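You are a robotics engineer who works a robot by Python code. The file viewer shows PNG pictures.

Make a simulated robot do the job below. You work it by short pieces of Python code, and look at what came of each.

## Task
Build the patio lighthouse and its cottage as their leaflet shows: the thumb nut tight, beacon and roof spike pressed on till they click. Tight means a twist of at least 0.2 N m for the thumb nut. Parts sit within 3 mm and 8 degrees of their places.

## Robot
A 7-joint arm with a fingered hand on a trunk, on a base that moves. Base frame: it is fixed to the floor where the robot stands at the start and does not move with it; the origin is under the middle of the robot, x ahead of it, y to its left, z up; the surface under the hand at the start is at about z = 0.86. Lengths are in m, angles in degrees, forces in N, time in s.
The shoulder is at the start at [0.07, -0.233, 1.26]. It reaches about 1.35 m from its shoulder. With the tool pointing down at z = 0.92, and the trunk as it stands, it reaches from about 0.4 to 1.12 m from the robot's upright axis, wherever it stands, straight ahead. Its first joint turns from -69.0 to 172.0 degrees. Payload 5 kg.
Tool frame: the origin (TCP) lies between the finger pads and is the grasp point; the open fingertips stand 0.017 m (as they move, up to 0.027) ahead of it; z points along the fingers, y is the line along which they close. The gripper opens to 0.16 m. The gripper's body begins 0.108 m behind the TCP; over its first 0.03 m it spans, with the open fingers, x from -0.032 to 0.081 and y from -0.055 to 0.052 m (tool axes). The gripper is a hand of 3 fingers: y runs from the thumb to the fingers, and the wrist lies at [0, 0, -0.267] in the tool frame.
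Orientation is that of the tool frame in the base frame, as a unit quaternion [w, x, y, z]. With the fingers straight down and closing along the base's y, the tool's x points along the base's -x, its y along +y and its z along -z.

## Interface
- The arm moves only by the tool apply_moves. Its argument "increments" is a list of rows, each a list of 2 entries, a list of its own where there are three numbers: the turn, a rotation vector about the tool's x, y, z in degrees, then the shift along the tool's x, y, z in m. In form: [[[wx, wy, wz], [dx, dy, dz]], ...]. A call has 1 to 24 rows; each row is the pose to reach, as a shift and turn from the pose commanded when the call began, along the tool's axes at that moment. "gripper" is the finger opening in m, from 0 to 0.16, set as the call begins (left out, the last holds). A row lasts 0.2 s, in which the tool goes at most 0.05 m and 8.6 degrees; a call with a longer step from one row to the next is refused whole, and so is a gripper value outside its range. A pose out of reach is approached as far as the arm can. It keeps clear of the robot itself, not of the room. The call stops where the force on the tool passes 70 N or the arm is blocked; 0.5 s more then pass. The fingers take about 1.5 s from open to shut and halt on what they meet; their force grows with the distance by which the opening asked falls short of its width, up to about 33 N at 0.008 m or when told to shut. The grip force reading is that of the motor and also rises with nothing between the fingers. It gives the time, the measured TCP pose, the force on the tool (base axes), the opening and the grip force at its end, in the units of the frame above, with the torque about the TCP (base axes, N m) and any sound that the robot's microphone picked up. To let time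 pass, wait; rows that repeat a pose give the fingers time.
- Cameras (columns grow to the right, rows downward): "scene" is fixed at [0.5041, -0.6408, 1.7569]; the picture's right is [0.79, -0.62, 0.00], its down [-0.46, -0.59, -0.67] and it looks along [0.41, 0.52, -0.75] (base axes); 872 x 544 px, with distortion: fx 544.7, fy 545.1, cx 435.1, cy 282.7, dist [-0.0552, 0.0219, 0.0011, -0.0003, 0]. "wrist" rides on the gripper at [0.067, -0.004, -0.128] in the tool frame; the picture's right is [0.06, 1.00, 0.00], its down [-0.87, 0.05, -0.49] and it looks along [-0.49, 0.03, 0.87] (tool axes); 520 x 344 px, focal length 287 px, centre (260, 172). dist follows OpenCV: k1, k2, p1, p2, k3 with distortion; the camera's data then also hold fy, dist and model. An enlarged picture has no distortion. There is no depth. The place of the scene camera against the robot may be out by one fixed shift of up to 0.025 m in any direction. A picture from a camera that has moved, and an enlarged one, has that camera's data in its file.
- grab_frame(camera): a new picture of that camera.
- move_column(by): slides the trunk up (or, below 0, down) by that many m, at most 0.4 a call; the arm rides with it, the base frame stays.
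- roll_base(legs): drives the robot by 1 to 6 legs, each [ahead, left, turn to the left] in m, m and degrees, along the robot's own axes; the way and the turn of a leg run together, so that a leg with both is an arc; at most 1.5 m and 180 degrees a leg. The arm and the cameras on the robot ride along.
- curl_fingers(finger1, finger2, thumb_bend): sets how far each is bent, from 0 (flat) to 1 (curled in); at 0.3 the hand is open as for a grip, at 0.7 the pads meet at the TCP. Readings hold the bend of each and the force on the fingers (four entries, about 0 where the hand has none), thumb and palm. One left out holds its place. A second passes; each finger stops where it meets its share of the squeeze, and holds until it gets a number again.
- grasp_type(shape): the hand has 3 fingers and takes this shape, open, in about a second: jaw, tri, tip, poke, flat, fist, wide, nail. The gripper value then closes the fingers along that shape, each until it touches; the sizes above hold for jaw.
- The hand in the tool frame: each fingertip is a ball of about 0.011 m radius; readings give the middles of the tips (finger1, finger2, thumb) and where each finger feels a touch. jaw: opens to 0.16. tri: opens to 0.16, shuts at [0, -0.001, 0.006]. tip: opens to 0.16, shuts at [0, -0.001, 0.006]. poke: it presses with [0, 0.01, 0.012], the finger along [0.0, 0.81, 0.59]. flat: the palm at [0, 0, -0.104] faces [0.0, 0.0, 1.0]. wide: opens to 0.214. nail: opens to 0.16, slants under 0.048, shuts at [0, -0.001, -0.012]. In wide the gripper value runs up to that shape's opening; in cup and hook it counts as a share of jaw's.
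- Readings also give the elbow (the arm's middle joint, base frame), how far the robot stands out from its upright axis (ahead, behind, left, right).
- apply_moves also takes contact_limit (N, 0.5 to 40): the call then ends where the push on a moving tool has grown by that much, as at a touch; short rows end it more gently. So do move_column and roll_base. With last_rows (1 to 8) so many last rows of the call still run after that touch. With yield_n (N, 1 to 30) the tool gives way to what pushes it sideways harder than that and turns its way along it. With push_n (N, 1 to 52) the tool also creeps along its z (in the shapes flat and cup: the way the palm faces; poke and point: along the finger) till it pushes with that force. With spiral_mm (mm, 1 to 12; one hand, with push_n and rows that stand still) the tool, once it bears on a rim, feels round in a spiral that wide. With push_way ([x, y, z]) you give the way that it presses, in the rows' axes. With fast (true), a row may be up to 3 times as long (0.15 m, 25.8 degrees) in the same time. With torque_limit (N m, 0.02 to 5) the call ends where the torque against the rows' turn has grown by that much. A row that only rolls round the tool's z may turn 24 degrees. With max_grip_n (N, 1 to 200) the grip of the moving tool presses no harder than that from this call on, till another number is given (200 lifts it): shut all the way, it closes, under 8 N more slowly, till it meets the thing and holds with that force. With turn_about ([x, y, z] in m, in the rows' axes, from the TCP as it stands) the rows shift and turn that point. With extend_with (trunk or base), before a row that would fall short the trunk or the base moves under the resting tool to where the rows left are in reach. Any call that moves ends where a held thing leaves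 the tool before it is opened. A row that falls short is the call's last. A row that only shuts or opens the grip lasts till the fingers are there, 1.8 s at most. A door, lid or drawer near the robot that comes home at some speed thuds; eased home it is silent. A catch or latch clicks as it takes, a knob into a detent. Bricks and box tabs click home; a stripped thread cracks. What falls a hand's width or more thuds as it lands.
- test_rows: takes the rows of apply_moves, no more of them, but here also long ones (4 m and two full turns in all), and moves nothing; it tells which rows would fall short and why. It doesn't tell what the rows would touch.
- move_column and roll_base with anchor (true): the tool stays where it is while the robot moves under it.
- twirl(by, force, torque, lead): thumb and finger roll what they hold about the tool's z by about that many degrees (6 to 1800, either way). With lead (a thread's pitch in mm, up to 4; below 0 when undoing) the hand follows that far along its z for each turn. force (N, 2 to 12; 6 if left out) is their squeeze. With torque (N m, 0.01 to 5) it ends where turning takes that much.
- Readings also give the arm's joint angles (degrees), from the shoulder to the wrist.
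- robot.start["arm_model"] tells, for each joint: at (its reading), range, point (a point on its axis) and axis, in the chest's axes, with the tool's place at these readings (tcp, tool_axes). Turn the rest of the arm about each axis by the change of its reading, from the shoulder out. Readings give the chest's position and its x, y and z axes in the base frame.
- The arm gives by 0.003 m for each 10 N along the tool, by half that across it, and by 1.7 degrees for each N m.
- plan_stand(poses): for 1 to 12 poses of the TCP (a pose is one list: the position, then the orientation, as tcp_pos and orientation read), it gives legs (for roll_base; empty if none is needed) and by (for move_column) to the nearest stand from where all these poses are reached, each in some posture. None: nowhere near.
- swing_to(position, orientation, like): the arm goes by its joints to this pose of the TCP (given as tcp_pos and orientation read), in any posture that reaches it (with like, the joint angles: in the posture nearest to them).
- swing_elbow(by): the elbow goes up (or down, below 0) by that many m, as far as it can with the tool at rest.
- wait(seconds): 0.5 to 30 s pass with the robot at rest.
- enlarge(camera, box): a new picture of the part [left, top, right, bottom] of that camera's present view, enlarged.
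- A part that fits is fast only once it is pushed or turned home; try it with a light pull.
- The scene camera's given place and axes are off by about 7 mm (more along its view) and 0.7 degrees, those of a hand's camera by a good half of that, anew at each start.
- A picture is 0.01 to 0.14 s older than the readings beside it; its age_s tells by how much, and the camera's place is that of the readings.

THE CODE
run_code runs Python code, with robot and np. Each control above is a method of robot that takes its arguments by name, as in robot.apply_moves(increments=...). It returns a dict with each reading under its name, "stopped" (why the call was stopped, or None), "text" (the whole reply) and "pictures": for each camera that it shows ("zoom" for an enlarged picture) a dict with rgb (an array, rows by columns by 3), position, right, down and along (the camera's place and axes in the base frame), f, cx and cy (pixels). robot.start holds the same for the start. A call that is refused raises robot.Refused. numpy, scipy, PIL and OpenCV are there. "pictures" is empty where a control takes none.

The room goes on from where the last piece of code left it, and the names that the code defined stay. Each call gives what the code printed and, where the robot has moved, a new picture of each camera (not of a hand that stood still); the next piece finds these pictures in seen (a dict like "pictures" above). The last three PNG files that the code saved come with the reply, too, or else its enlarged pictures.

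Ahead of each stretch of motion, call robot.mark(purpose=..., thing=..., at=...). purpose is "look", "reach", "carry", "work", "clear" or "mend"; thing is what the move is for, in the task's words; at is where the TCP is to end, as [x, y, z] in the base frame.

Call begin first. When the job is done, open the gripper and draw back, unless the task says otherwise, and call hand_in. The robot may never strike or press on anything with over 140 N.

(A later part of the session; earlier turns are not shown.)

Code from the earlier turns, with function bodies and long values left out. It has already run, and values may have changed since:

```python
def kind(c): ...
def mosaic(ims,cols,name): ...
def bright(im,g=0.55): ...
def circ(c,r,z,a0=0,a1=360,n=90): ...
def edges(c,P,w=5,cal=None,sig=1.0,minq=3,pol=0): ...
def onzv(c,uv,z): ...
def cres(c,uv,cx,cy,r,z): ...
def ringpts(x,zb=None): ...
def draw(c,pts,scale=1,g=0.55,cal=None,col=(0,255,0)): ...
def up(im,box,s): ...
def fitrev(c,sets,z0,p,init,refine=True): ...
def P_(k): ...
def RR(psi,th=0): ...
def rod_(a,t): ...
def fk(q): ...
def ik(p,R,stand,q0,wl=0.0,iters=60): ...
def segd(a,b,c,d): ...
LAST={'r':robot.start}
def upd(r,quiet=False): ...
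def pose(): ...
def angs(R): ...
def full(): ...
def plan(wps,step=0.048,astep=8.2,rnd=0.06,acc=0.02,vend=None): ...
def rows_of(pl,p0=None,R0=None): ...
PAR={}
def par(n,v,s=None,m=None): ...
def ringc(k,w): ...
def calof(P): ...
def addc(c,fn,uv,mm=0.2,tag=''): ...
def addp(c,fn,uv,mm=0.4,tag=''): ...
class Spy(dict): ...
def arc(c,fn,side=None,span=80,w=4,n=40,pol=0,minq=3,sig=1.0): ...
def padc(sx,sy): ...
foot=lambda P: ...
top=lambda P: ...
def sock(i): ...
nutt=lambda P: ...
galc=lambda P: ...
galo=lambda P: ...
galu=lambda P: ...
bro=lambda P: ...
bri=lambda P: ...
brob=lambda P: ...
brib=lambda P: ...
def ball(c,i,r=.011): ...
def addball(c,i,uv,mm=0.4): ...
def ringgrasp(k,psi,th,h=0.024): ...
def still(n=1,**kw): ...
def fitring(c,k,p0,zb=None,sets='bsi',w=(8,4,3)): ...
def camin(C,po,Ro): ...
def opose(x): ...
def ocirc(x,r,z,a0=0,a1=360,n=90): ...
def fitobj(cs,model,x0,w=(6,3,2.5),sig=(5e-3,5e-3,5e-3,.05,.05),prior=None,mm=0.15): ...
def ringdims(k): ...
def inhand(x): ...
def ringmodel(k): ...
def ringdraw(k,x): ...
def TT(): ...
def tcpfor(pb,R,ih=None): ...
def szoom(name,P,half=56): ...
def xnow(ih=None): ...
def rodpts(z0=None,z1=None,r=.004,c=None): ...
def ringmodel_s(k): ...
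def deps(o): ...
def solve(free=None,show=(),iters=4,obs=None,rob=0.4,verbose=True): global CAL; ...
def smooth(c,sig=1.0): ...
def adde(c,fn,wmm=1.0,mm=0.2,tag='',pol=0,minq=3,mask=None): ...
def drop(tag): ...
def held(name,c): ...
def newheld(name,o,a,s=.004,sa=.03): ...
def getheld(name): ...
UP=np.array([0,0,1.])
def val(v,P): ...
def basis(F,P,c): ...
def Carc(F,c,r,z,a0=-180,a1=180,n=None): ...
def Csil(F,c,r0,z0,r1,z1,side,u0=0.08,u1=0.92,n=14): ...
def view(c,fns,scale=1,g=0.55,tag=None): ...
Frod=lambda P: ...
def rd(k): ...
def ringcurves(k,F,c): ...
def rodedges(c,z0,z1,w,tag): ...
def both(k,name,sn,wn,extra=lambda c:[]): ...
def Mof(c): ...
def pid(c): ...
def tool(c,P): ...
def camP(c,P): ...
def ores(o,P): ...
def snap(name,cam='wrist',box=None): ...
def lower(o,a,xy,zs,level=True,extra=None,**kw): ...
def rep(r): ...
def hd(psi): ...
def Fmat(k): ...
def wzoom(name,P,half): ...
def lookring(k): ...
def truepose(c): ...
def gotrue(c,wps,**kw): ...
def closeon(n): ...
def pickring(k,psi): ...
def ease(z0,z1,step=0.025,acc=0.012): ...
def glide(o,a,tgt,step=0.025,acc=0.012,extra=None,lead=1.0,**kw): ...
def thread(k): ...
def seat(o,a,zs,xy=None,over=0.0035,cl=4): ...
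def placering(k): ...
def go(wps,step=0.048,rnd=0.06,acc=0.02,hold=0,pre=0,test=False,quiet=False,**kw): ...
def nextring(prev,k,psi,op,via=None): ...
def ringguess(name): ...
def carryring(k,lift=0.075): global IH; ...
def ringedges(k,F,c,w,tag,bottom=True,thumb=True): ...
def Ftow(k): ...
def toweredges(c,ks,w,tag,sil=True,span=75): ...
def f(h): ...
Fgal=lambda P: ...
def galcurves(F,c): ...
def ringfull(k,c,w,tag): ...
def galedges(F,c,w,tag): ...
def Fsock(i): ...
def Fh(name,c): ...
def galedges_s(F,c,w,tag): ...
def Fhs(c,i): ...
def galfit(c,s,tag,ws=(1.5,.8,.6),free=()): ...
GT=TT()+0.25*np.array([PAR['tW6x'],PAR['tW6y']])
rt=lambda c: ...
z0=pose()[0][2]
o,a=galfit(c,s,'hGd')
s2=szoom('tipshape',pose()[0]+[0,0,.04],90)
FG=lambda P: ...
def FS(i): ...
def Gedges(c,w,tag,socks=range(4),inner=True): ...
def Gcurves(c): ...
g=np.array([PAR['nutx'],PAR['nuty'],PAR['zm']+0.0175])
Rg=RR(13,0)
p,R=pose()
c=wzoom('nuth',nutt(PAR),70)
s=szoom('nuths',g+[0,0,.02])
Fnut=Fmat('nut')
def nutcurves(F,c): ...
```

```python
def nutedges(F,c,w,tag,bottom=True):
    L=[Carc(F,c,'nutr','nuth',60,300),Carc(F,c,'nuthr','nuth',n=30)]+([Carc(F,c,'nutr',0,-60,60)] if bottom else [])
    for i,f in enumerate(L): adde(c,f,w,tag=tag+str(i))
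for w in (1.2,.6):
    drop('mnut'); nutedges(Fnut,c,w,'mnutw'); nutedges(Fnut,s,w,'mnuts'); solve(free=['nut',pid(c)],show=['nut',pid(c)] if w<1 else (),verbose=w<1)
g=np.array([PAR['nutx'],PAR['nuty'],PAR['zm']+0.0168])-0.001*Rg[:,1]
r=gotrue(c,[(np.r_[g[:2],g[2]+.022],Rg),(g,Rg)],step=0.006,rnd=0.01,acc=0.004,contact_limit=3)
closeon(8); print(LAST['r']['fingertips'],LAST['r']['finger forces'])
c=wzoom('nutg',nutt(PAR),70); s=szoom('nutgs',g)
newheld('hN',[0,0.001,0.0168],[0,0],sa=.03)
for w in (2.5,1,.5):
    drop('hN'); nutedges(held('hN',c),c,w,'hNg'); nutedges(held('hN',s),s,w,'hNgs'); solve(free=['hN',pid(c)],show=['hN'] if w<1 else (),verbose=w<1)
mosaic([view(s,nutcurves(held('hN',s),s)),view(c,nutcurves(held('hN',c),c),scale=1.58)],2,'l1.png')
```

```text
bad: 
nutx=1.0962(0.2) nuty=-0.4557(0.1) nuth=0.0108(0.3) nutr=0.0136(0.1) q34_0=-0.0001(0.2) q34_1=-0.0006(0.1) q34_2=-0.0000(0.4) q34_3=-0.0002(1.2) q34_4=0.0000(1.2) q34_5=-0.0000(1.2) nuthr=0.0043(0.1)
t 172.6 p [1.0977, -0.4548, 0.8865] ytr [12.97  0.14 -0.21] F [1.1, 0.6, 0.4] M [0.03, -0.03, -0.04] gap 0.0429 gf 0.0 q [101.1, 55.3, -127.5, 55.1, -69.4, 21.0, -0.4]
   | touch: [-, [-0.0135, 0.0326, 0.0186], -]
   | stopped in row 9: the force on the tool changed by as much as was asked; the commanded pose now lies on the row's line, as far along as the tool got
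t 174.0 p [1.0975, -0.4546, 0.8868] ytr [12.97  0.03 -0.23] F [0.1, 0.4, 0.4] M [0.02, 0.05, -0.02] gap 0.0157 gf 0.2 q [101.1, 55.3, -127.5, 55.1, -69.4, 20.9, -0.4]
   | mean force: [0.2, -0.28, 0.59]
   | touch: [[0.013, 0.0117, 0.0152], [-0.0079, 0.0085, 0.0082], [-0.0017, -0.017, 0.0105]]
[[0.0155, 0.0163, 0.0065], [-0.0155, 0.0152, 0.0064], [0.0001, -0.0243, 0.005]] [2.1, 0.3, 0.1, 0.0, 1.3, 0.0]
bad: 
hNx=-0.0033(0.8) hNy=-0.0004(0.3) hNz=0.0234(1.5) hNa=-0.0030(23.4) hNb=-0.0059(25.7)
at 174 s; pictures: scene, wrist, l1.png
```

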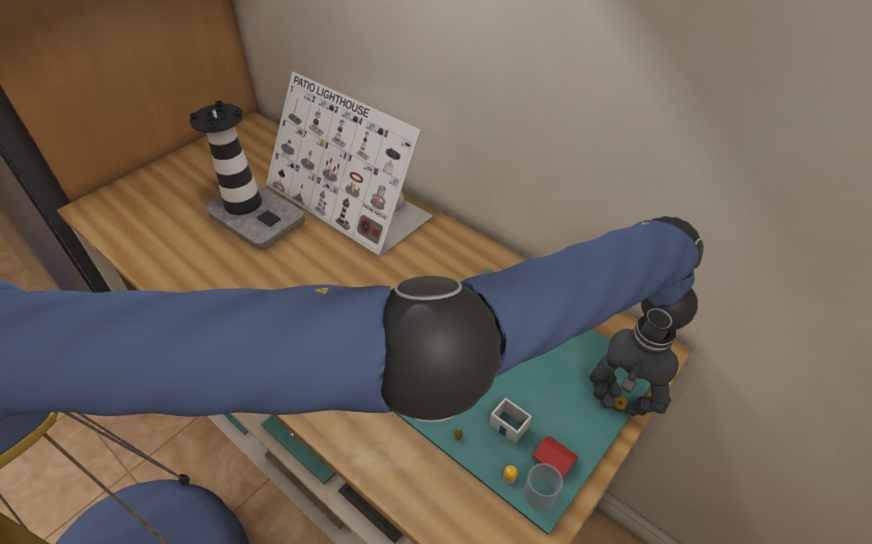

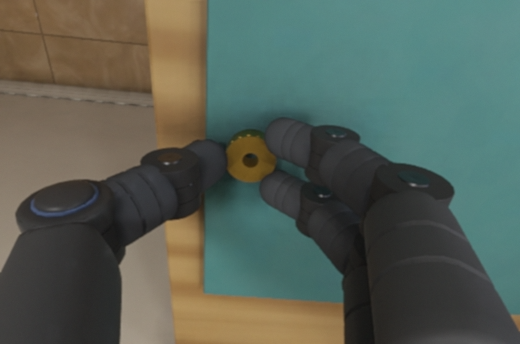

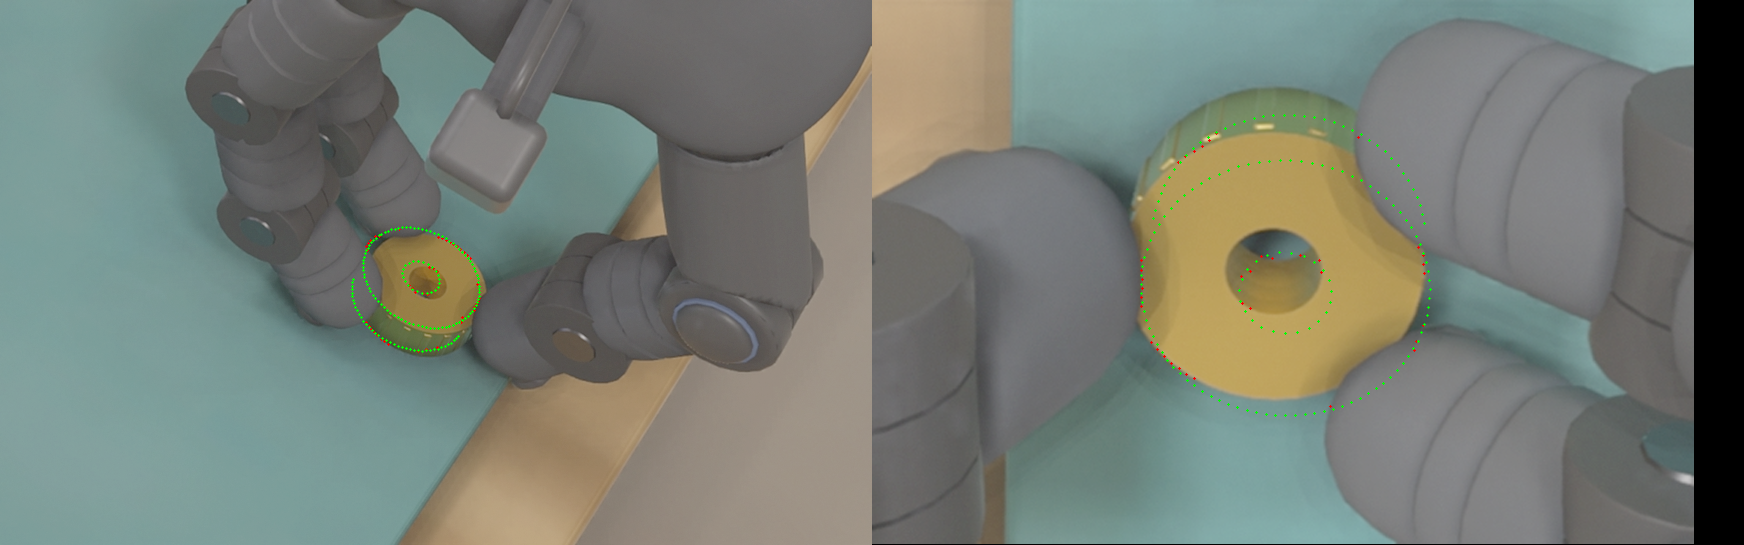

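```python
upd(robot.wait(seconds=0.6)); print(LAST['r']['fingertips'],LAST['r']['finger forces'])
```

```text
t 174.6 p [1.0978, -0.4555, 0.8886] ytr [12.97  0.14 -0.21] F [1.2, -1.6, 0.7] M [-0.04, -0.08, -0.02] gap 0.0151 gf 5.5 q [101.2, 55.4, -127.5, 55.3, -69.4, 20.8, -0.3]
   | mean force: [-0.18, 0.09, 0.69]
   | touch: [[0.0091, 0.0081, 0.0071], [-0.009, 0.0066, 0.008], [-0.0019, -0.0158, 0.0096]]
[[0.0153, 0.0139, 0.0057], [-0.0152, 0.0131, 0.006], [-0.0002, -0.0236, 0.0049]] [2.3, 1.7, 0.1, 0.0, 5.3, 0.0]
at 175 s; pictures: scene, wrist
```

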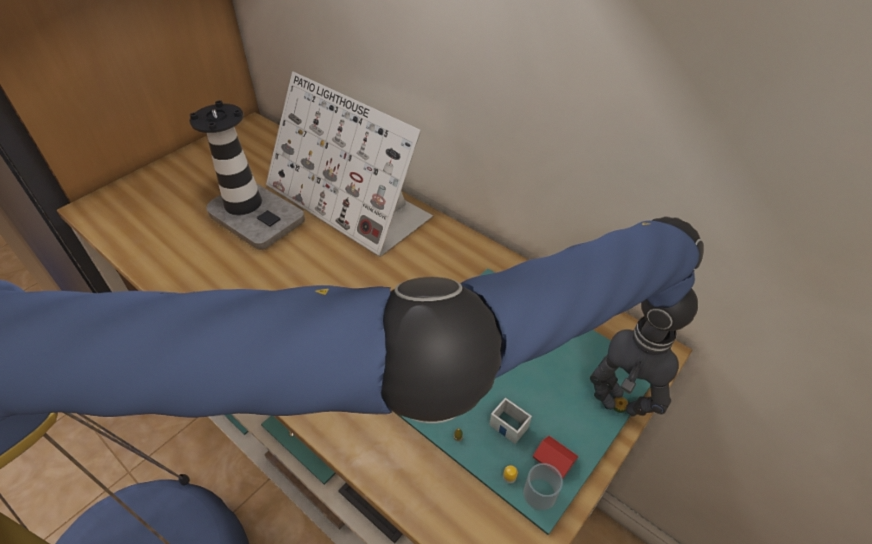

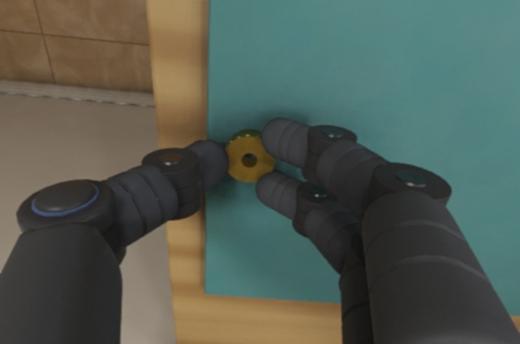

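```python
p,R=pose()
robot.mark(purpose='carry',thing='thumb nut',at=[*TT(),PAR['rodz']+0.018])
go([(p+[0,0,0.02],R)],step=0.006,acc=0.004); print(LAST['r']['fingertips'],LAST['r']['finger forces'])
c=wzoom('nutg',pose()[0]+[0,0,-.01],70); s=szoom('nutgs',pose()[0])
newheld('hN',[0,-0.001,0.0195],[0,0],sa=.05); drop('hN')
mosaic([view(s,nutcurves(held('hN',s),s)),view(c,nutcurves(held('hN',c),c),scale=1.58)],2,'l1.png')
```

```text
t 176.7 p [1.0975, -0.456, 0.9085] ytr [12.97  0.14 -0.21] F [-0.9, 0.4, 0.2] M [-0.03, 0.0, -0.02] gap 0.0141 gf 8.0 q [102.9, 55.7, -127.3, 55.7, -71.2, 20.5, -0.8]
   | touch: [[0.0092, 0.008, 0.0074], [-0.0094, 0.0068, 0.0084], [0.0, -0.0134, 0.0078]]
[[0.0153, 0.0139, 0.0057], [-0.0152, 0.0131, 0.006], [0.0002, -0.0215, 0.0048]] [3.4, 3.1, 0.1, 0.1, 6.7, 0.0]
at 177 s; pictures: scene, wrist, l1.png
```

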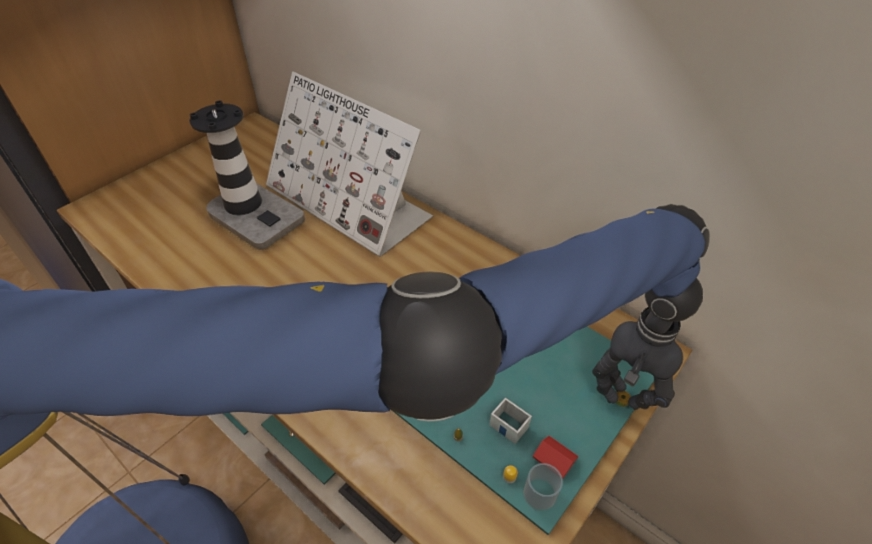

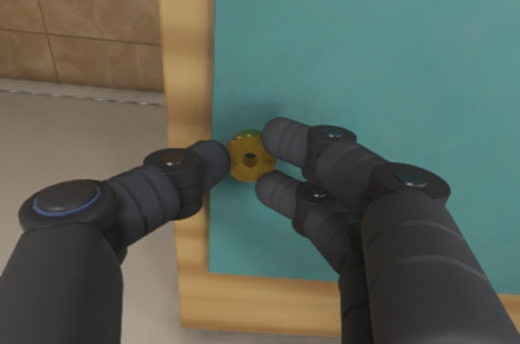

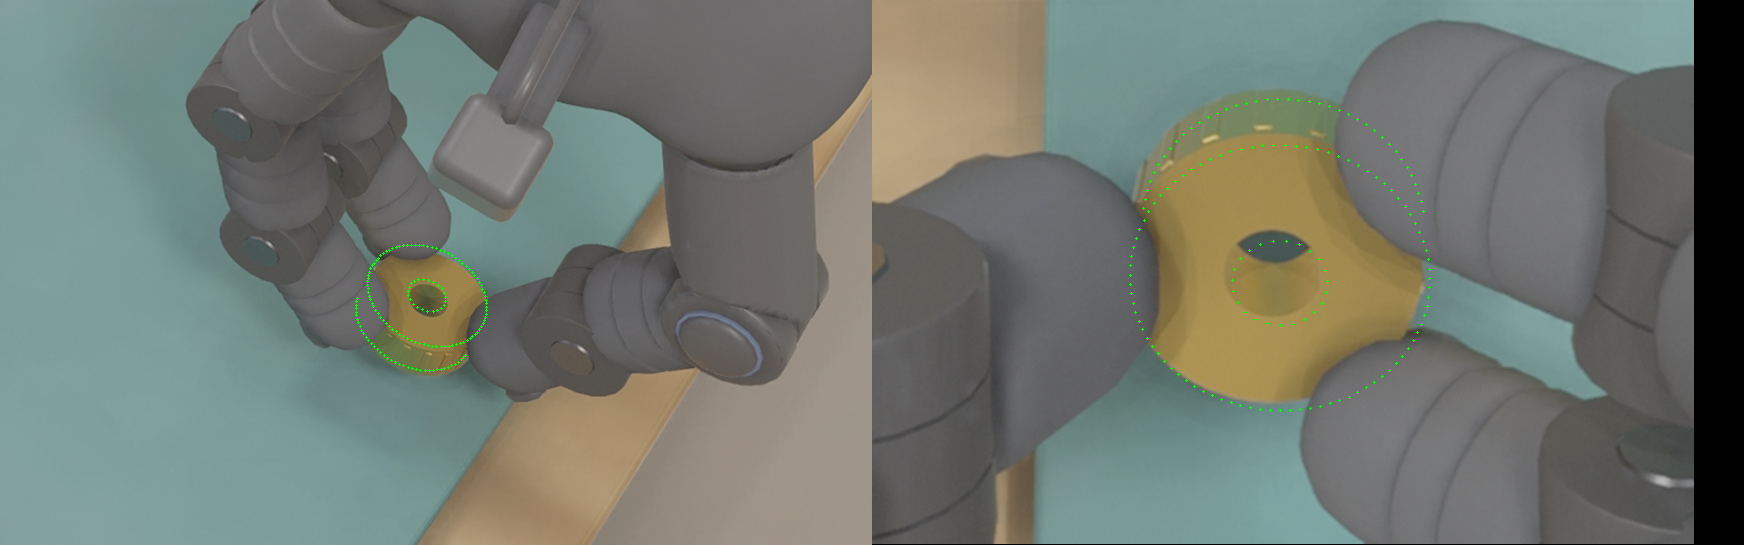

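```python
def nutfit(c,s,tag,ws=(1.5,.8,.5),extra=None,sarcs=True):
    for w in ws:
        drop(tag); F=held('hN',c)
        L=[Carc(F,c,'nutr','nuth',-25,55),Carc(F,c,'nutr','nuth',160,235) if 0 else Carc(F,c,'nutr','nuth',125,195),Carc(F,c,'nuthr','nuth',-50,50,16),Carc(F,c,'nuthr','nuth',70,290,24),Carc(F,c,'nutr',0,-25,60)]
        for i,f in enumerate(L): adde(c,f,w,tag=tag+'w%d'%i,minq=2)
        if s is not None:
            F=held('hN',s)
            for i,f in enumerate([Carc(F,s,'nutr','nuth',a0,a1) for a0,a1 in sarcs]+[Carc(F,s,'nutr',0,a0,a1) for a0,a1 in sarcs]): adde(s,f,w,tag=tag+'s%d'%i,minq=2)
        if extra: extra(w)
        solve(free=['hN',pid(c)],show=['hN',pid(c)] if w==ws[-1] else (),verbose=w==ws[-1])
newheld('hN',[0.001,-0.0016,0.0195],[0,0],sa=.05)
nutfit(c,s,'hNg',sarcs=[(-50,50)])
ims=[view(s,nutcurves(held('hN',s),s)),view(c,nutcurves(held('hN',c),c),scale=1.58)]
IH=getheld('hN'); p,R=pose(); RN_=RR(13,0); top_=tcpfor([*TT(),PAR['rodz']+0.02],RN_)
go([(p+[0,0,0.05],R,0.03),(top_+[0.06,-0.2,0.012],None),(top_,RN_)],step=0.0497,acc=0.03,rnd=0.1); print(LAST['r']['fingertips'],LAST['r']['finger forces'])
c=wzoom('nutt',pose()[0]+[0,0,-.025],100); s=szoom('nutts',pose()[0]+[0,0,-.025])
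mosaic(ims+[view(s,nutcurves(held('hN',s),s)+[top]),view(c,nutcurves(held('hN',c),c)+Gcurves(c)+[top],scale=1.58)],2,'l1.png')
```

```text
bad: 
hNx=0.0009(0.4) hNy=-0.0018(0.2) hNz=0.0193(0.8) hNa=0.0103(12.3) hNb=0.0025(22.0) q36_0=-0.0001(0.3) q36_1=-0.0001(0.3) q36_2=-0.0001(0.4) q36_3=0.0000(1.2) q36_4=0.0000(1.2) q36_5=-0.0000(1.2)
t 182.5 p [0.8094, 0.4972, 1.1761] ytr [12.97 -0.37  0.19] F [-0.5, -0.9, 0.0] M [-0.02, -0.02, -0.01] gap 0.0142 gf 7.8 q [123.8, 0.2, -110.9, 90.4, -69.2, 33.6, 88.0]
   | touch: [[0.0088, 0.0078, 0.009], [-0.0077, 0.0067, 0.0086], [-0.0005, -0.0134, 0.0083]]
[[0.0153, 0.0139, 0.0057], [-0.0152, 0.0131, 0.006], [0.0002, -0.0215, 0.0048]] [3.3, 3.3, 0.1, 0.0, 5.7, 0.0]
at 182 s; pictures: scene, wrist, l1.png
```

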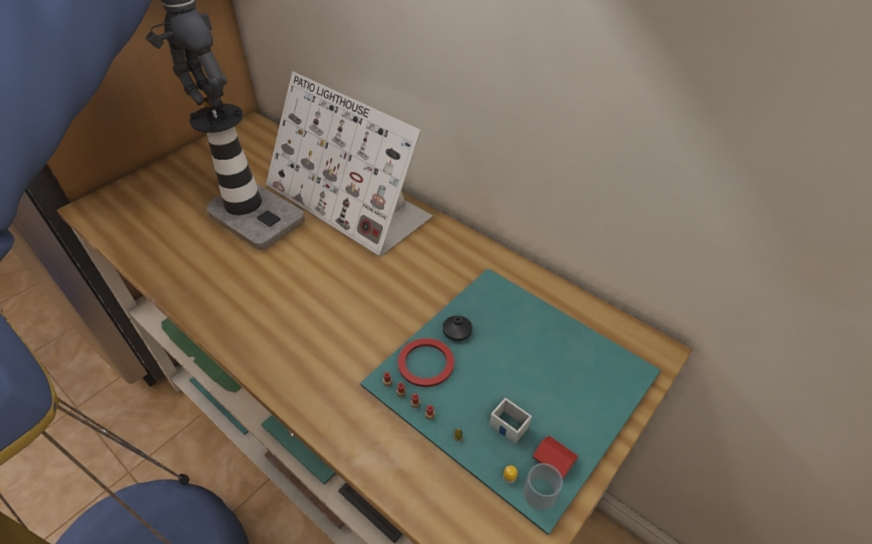

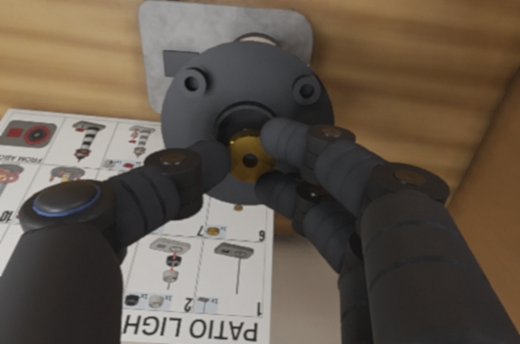

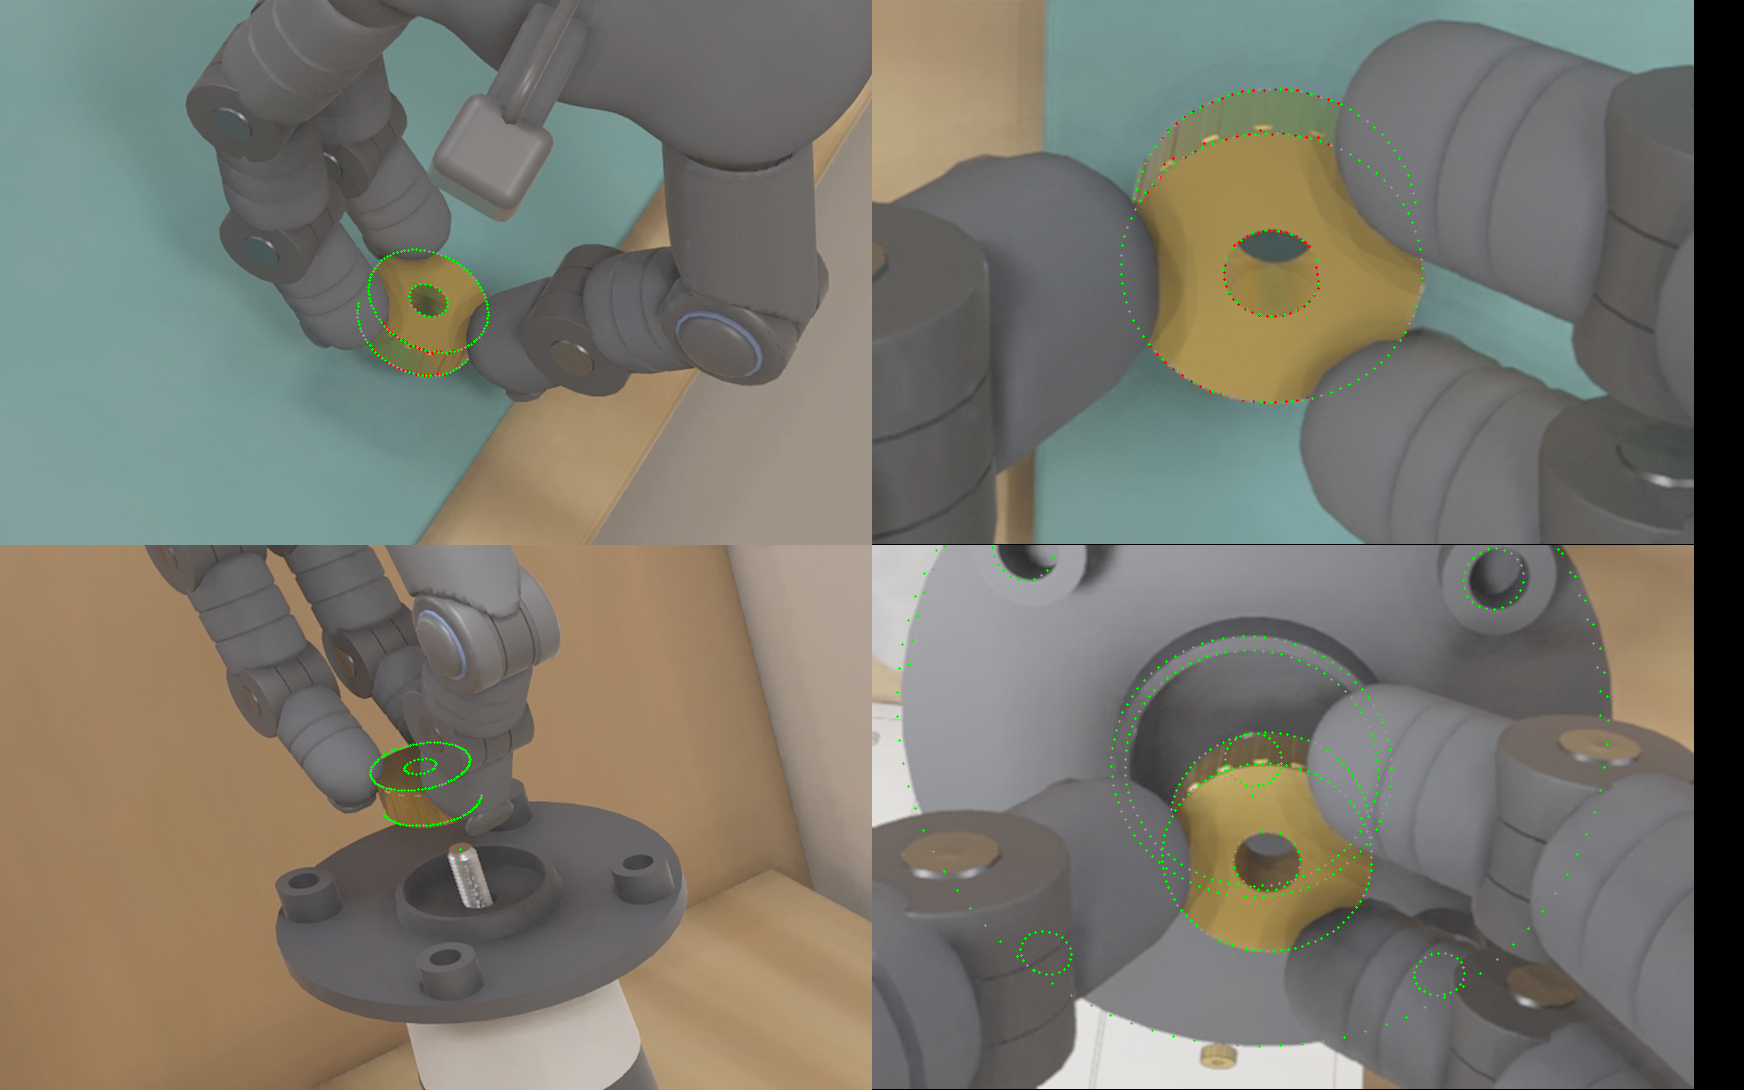

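```python
def Gref(c,tag,socks=(1,2)):
    def ex(w):
        L=[Carc(FG,c,'galr',0,-75,-30),Carc(FG,c,'galr',0,30,75),Carc(FG,c,'gir','gih',-45,75),Carc(FG,c,'gii','gih',-45,75)]+[Carc(FS(i),c,'sockr',0,n=24) for i in socks]
        for i,f in enumerate(L): adde(c,f,w,tag=tag+'G%d'%i,minq=2)
    return ex
drop('hNg')
nutfit(c,s,'hNt',extra=Gref(c,'hNt'),sarcs=[(-85,0)])
o,a=held('hN',c)(PAR); print(o,a,TT())
glide(o,a*0+UP,[*TT(),PAR['rodz']+0.003],step=0.005,acc=0.004,lead=0.6)
c=wzoom('nutl',pose()[0]+[0,0,-.025],120); s=szoom('nutls',pose()[0]+[0,0,-.025],45); z=wzoom('nutlz',pose()[0]+[0,0,-.012],45)
nutfit(c,s,'hNl',extra=Gref(c,'hNl'),sarcs=[(-85,0)])
o,a=held('hN',c)(PAR); print(o,a,TT())
mosaic([view(s,nutcurves(held('hN',s),s)+[top]),view(c,nutcurves(held('hN',c),c)+Gcurves(c)+[top],scale=1.58),view(z,nutcurves(held('hN',z),z)+[rt(z)],scale=1.58)],2,'l1.png')
```

```text
bad: 
hNx=0.0006(0.2) hNy=-0.0017(0.2) hNz=0.0198(0.4) hNa=0.0020(11.8) hNb=-0.0096(21.6) q37_0=0.0003(0.1) q37_1=-0.0006(0.1) q37_2=-0.0001(0.3) q37_3=-0.0002(1.2) q37_4=-0.0001(1.2) q37_5=0.0002(1.1)
[0.809  0.4948 1.1567] [ 0.0056 -0.0064  1.    ] [0.8112 0.4928]
t 183.5 p [0.8129, 0.4957, 1.1658] ytr [12.97 -0.25  0.2 ] F [-0.4, -0.5, -0.8] M [-0.02, 0.03, 0.0] gap 0.0142 gf 7.5 q [123.0, 0.3, -111.2, 90.5, -69.0, 32.8, 88.0]
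   | touch: [[0.0084, 0.0076, 0.0079], [-0.0088, 0.007, 0.0075], [-0.0007, -0.013, 0.0078]]
bad: hNls0:0.37
hNx=0.0006(0.1) hNy=-0.0016(0.2) hNz=0.0198(0.2) hNa=0.0036(8.4) hNb=-0.0131(16.4) q38_0=-0.0001(0.1) q38_1=-0.0003(0.1) q38_2=0.0006(0.2) q38_3=-0.0001(1.2) q38_4=0.0001(1.2) q38_5=0.0001(1.1)
[0.8121 0.4933 1.1459] [ 0.0053 -0.0087  0.9999] [0.8112 0.4928]
at 184 s; pictures: scene, wrist, l1.png
```

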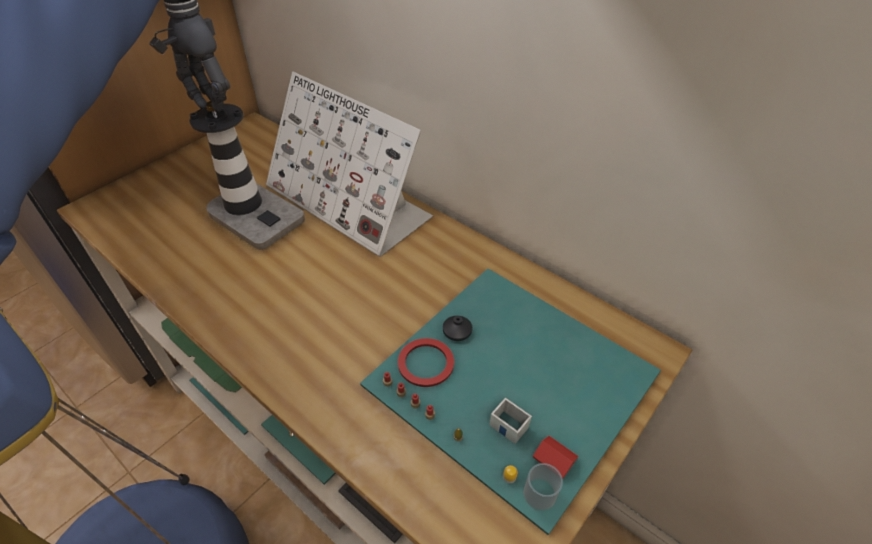

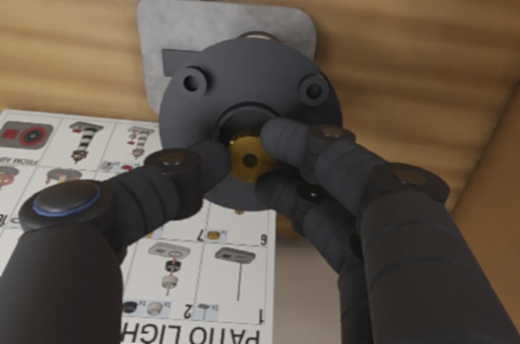

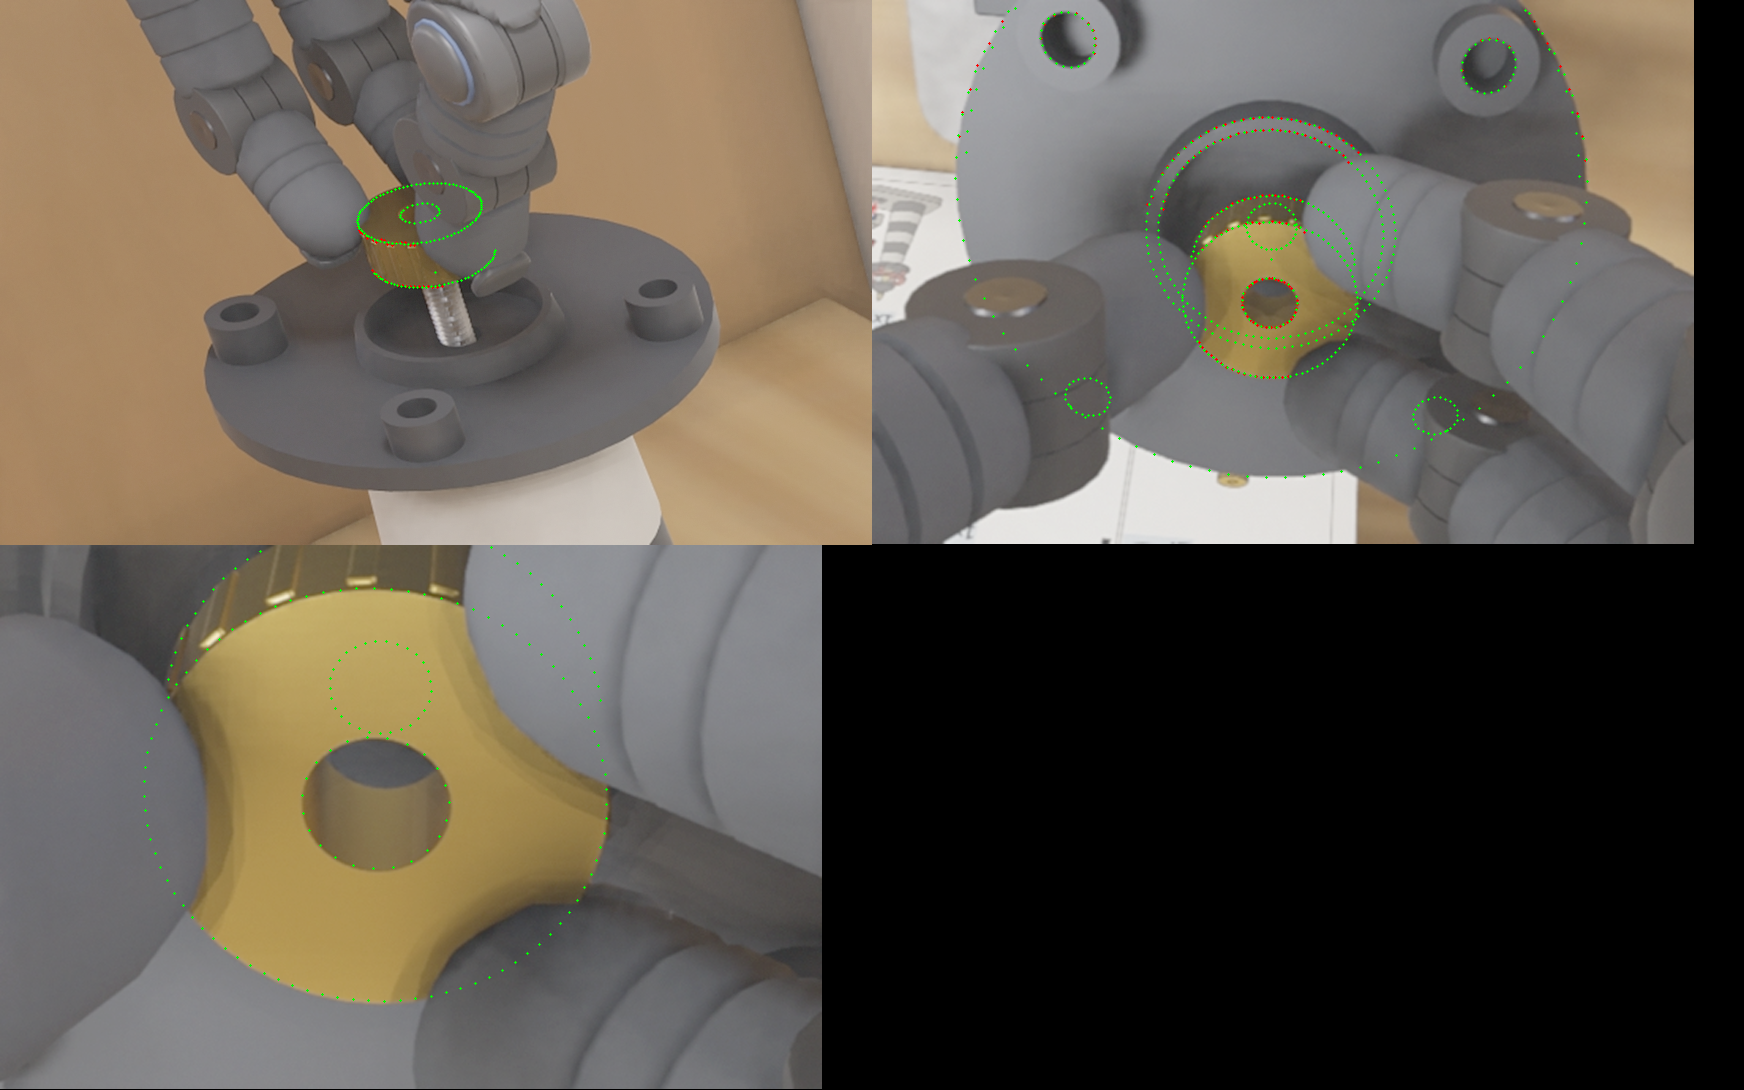

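```python
z0=pose()[0][2]
lower(o,a,TT()+[.0001,0],list(np.arange(o[2]-.0005,PAR['rodz']-.007,-.001)),level=False,contact_limit=2.5)
print('nut bottom below tip (mm)',1e3*(PAR['rodz']-(o[2]+pose()[0][2]-z0)))
c=wzoom('nutd',pose()[0]+[0,0,-.025],120); s=szoom('nutds',pose()[0]+[0,0,-.025],45); z=wzoom('nutdz',pose()[0]+[0,0,-.012],45)
drop('hNt');drop('hNl')
nutfit(c,s,'hNd',extra=Gref(c,'hNd'),sarcs=[(-85,0)])
o,a=held('hN',c)(PAR); print(o,a,TT())
mosaic([view(s,nutcurves(held('hN',s),s)+[top]),view(z,nutcurves(held('hN',z),z)+[rt(z)],scale=1.58)],2,'l1.png')
```

```text
t 185.8 p [0.8117, 0.4948, 1.1558] ytr [12.97 -0.35  0.07] F [-0.2, 0.9, 0.5] M [0.0, 0.01, 0.04] gap 0.0135 gf 7.9 q [122.2, 0.4, -111.2, 90.9, -68.7, 31.9, 88.4]
   | touch: [[0.0092, 0.007, 0.0082], [-0.0087, 0.0068, 0.0082], [-0.0004, -0.0146, 0.0091]]
nut bottom below tip (mm) 6.5540460005049095
bad: 
hNx=0.0005(0.2) hNy=-0.0018(0.2) hNz=0.0200(0.4) hNa=0.0031(12.2) hNb=-0.0450(23.3) q39_0=0.0003(0.1) q39_1=-0.0004(0.1) q39_2=-0.0007(0.2) q39_3=0.0000(1.2) q39_4=-0.0002(1.2) q39_5=-0.0000(1.1)
[0.811  0.4927 1.1359] [ 0.013  -0.0426  0.999 ] [0.8112 0.4928]
at 186 s; pictures: scene, wrist, l1.png
```

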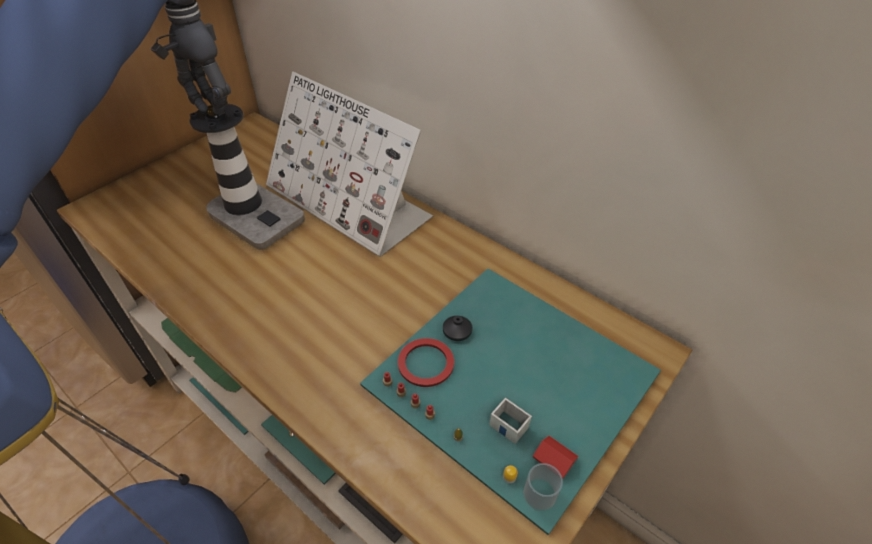

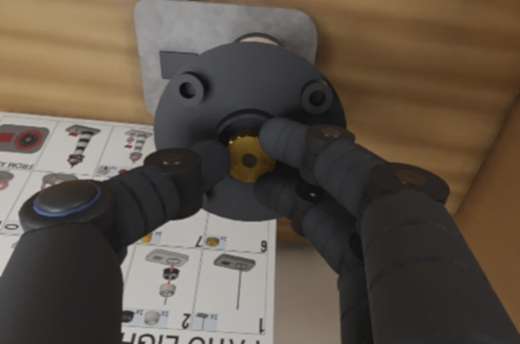

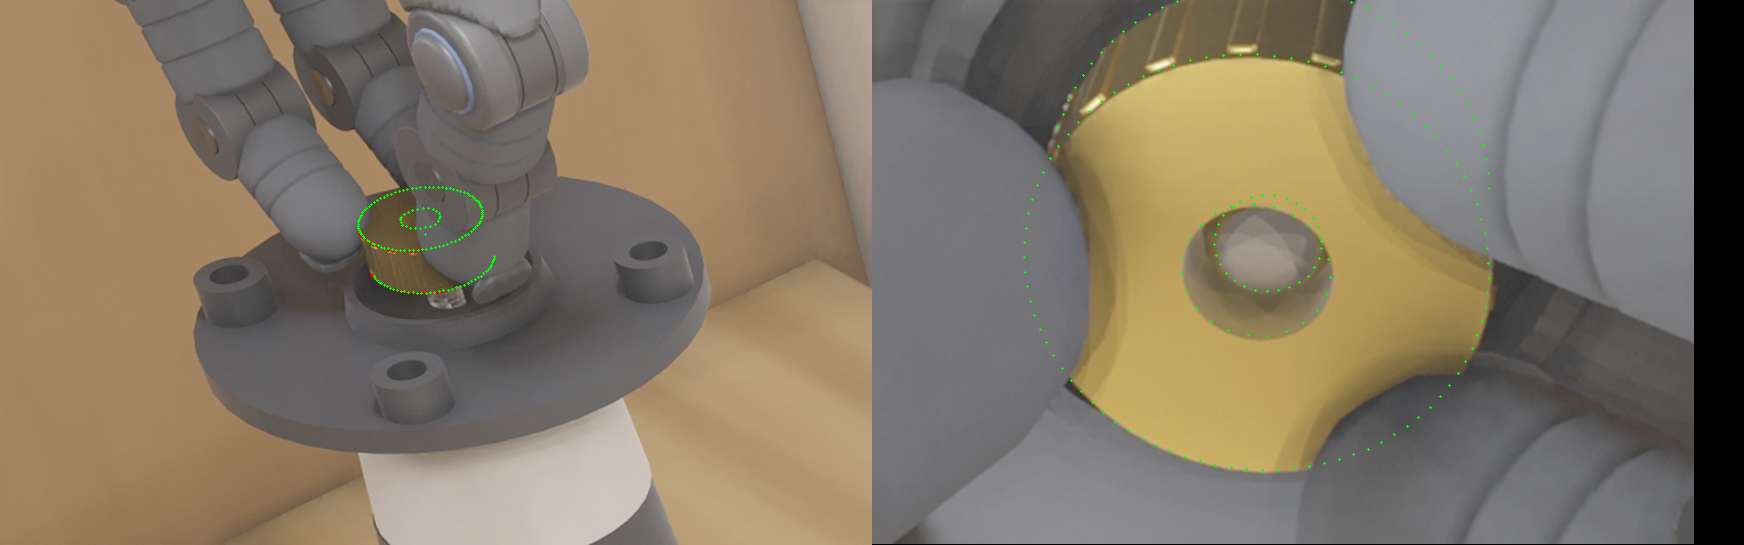

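```python
z0=pose()[0][2]; zN=o[2]
lower(o,a,o[:2],list(np.arange(o[2]-.0008,o[2]-.008,-.0008)),level=False,contact_limit=2.5)
print('nut bottom above plate (mm)',1e3*(zN+pose()[0][2]-z0-PAR['Gz']))
c=wzoom('nute',pose()[0]+[0,0,-.025],120); s=szoom('nutes',pose()[0]+[0,0,-.025],45); z=wzoom('nutez',pose()[0]+[0,0,-.012],45)
drop('hNd'); nutfit(c,s,'hNe',extra=Gref(c,'hNe'),sarcs=[(-85,0)])
o,a=held('hN',c)(PAR); print(o,a,TT())
mosaic([view(s,nutcurves(held('hN',s),s)+[top]),view(z,nutcurves(held('hN',z),z)+[rt(z)],scale=1.58)],2,'l1.png')
```

```text
t 187.9 p [0.8099, 0.4937, 1.1514] ytr [12.97 -0.25  0.2 ] F [0.9, -0.8, 0.4] M [-0.01, -0.01, -0.01] gap 0.0135 gf 7.9 q [121.9, 0.3, -111.3, 91.0, -68.6, 31.5, 88.5]
   | touch: [[0.0087, 0.007, 0.0081], [-0.0084, 0.0074, 0.0073], [0.0, -0.014, 0.0095]]
   | stopped in row 8: the force on the tool changed by as much as was asked; the commanded pose now lies on the row's line, as far along as the tool got
nut bottom above plate (mm) 5.352616095138485
bad: 
hNx=0.0002(0.2) hNy=-0.0018(0.3) hNz=0.0209(0.4) hNa=0.0186(12.5) hNb=-0.0750(24.4) q40_0=0.0011(0.1) q40_1=0.0004(0.1) q40_2=-0.0003(0.2) q40_3=0.0001(1.2) q40_4=-0.0001(1.2) q40_5=0.0001(1.1)
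[0.8117 0.4927 1.1303] [ 0.0029 -0.0735  0.9973] [0.8112 0.4928]
at 188 s; pictures: scene, wrist, l1.png
```

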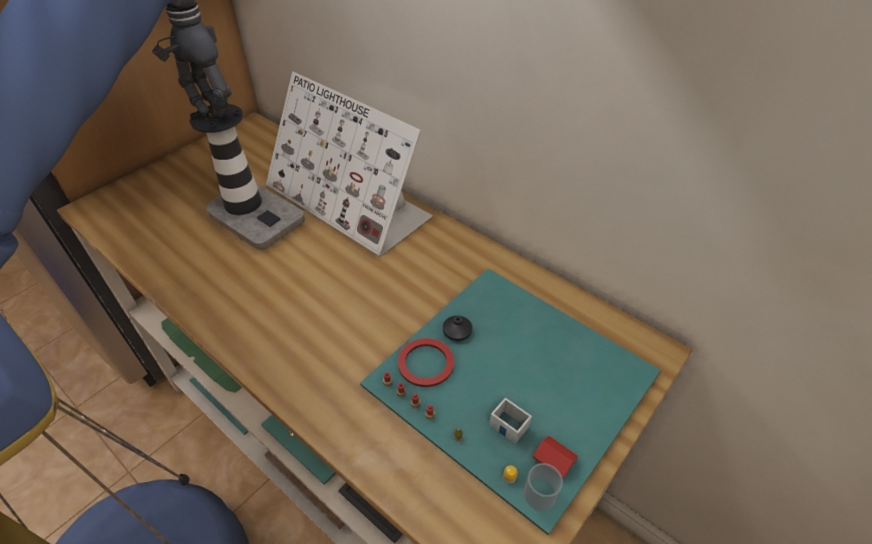

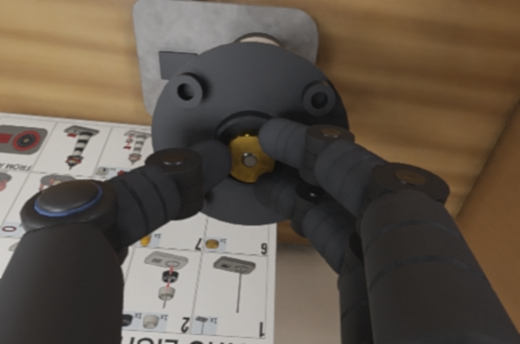

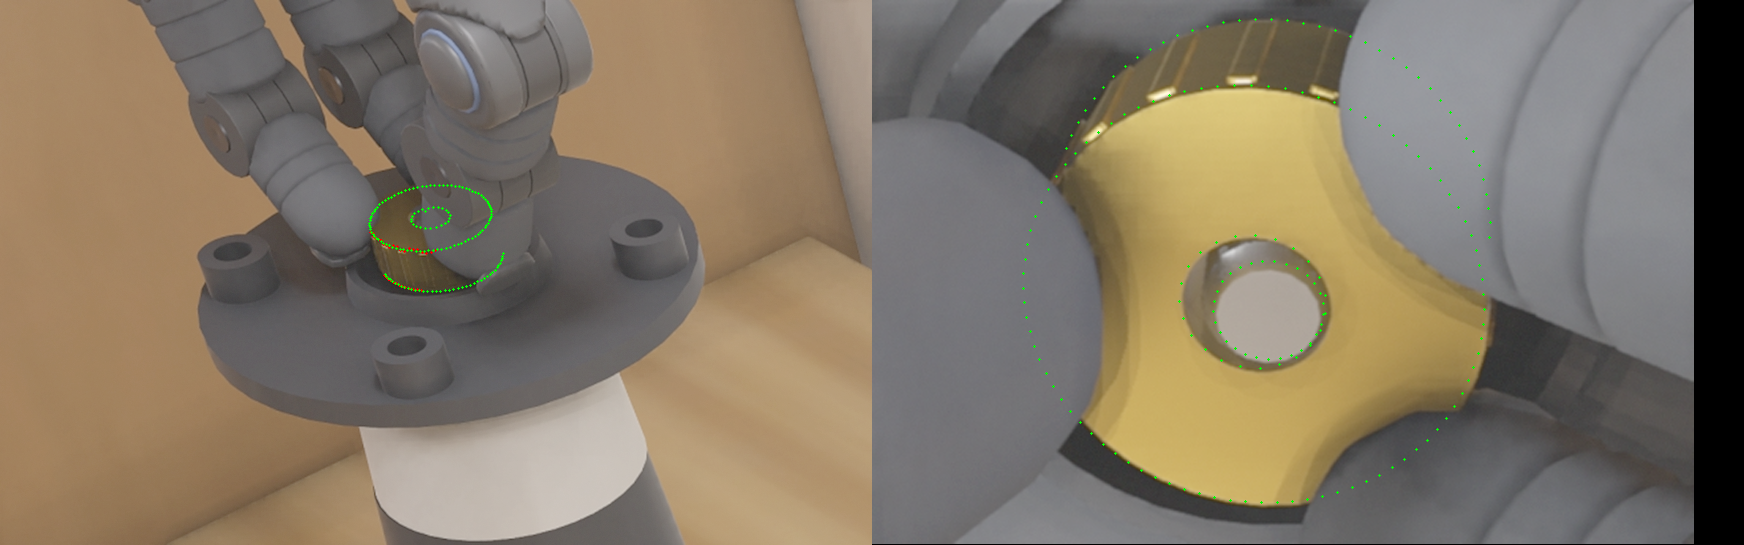

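```python
robot.mark(purpose='work',thing='thumb nut',at=list(pose()[0]))
upd(robot.twirl(by=360,force=8,lead=1.25)); full()
par('Nz',1.1300,.003)
FN=lambda P:(np.array([P['Tx']+P['Nx'],P['Ty']+P['Ny'],P['Nz']]),UP); par('Nx',0,.0005); par('Ny',0,.0005)
def nutlook(name):
    c=wzoom(name,[*TT(),1.135],120); s=szoom(name+'s',[*TT(),1.135],45); z=wzoom(name+'z',[*TT(),1.138],45); return c,s,z
c,s,z=nutlook('nut1')
mosaic([view(s,nutcurves(FN,s)+Gcurves(s)+[top]),view(z,nutcurves(FN,z)+[rt(z)],scale=1.58)],2,'l1.png')
```

```text
t 211.5 p [0.8098, 0.4939, 1.1559] ytr [122.87  -0.53  -0.49] F [-1.0, -2.0, 0.3] M [0.01, 0.0, -0.03] gap 0.0039 gf 7.8 q [122.5, 0.0, -111.4, 90.8, -69.0, 32.2, -21.4]
   | mean force: [-1.95, -1.93, 0.09]
   | touch: [[0.0094, 0.008, 0.0177], [-0.0087, 0.0061, 0.0179], [0.0, -0.0155, 0.0168]]
   | fingers rolled: 250.0
   | strokes: 2
   | stopped: the grip shut on nothing
clock: 211.5
tcp_pos: [0.8098, 0.4939, 1.1559]
orientation: [0.006, 0.878, -0.478, 0.002]
wrist_force: [-1.0, -2.0, 0.3]
mean force: [-1.95, -1.93, 0.09]
wrist_torque: [0.01, 0.0, -0.03]
finger_gap: 0.0039
grasp_force: 7.8
shape: tip
bend: [0.7, 0.71, 0.68]
finger forces: [4.6, 2.9, 0.1, 0.0, 4.0, 0.0]
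fingertips: [[0.0147, 0.0096, 0.006], [-0.0152, 0.0091, 0.0058], [-0.0001, -0.0144, 0.0031]]
touch: [[0.0094, 0.008, 0.0177], [-0.0087, 0.0061, 0.0179], [0.0, -0.0155, 0.0168]]
joint angles: [122.5, 0.0, -111.4, 90.8, -69.0, 32.2, -21.4]
elbow: [0.7196, 0.0803, 1.622]
trunk travel left (down, up): [-0.721, 0.219]
robot x, y, heading: [0.143, 0.1704, 10.9]
stands out: [0.789, 0.28, 0.28, 0.313]
chest position: [0.1491, 0.1701, 1.3305]
chest axes: [[0.9817, 0.1901, -0.0046], [-0.1901, 0.9818, 0.0013], [0.0047, -0.0004, 1.0]]
fingers rolled: 250.0
strokes: 2
stopped: the grip shut on nothing
at 212 s; pictures: scene, wrist, l1.png
```

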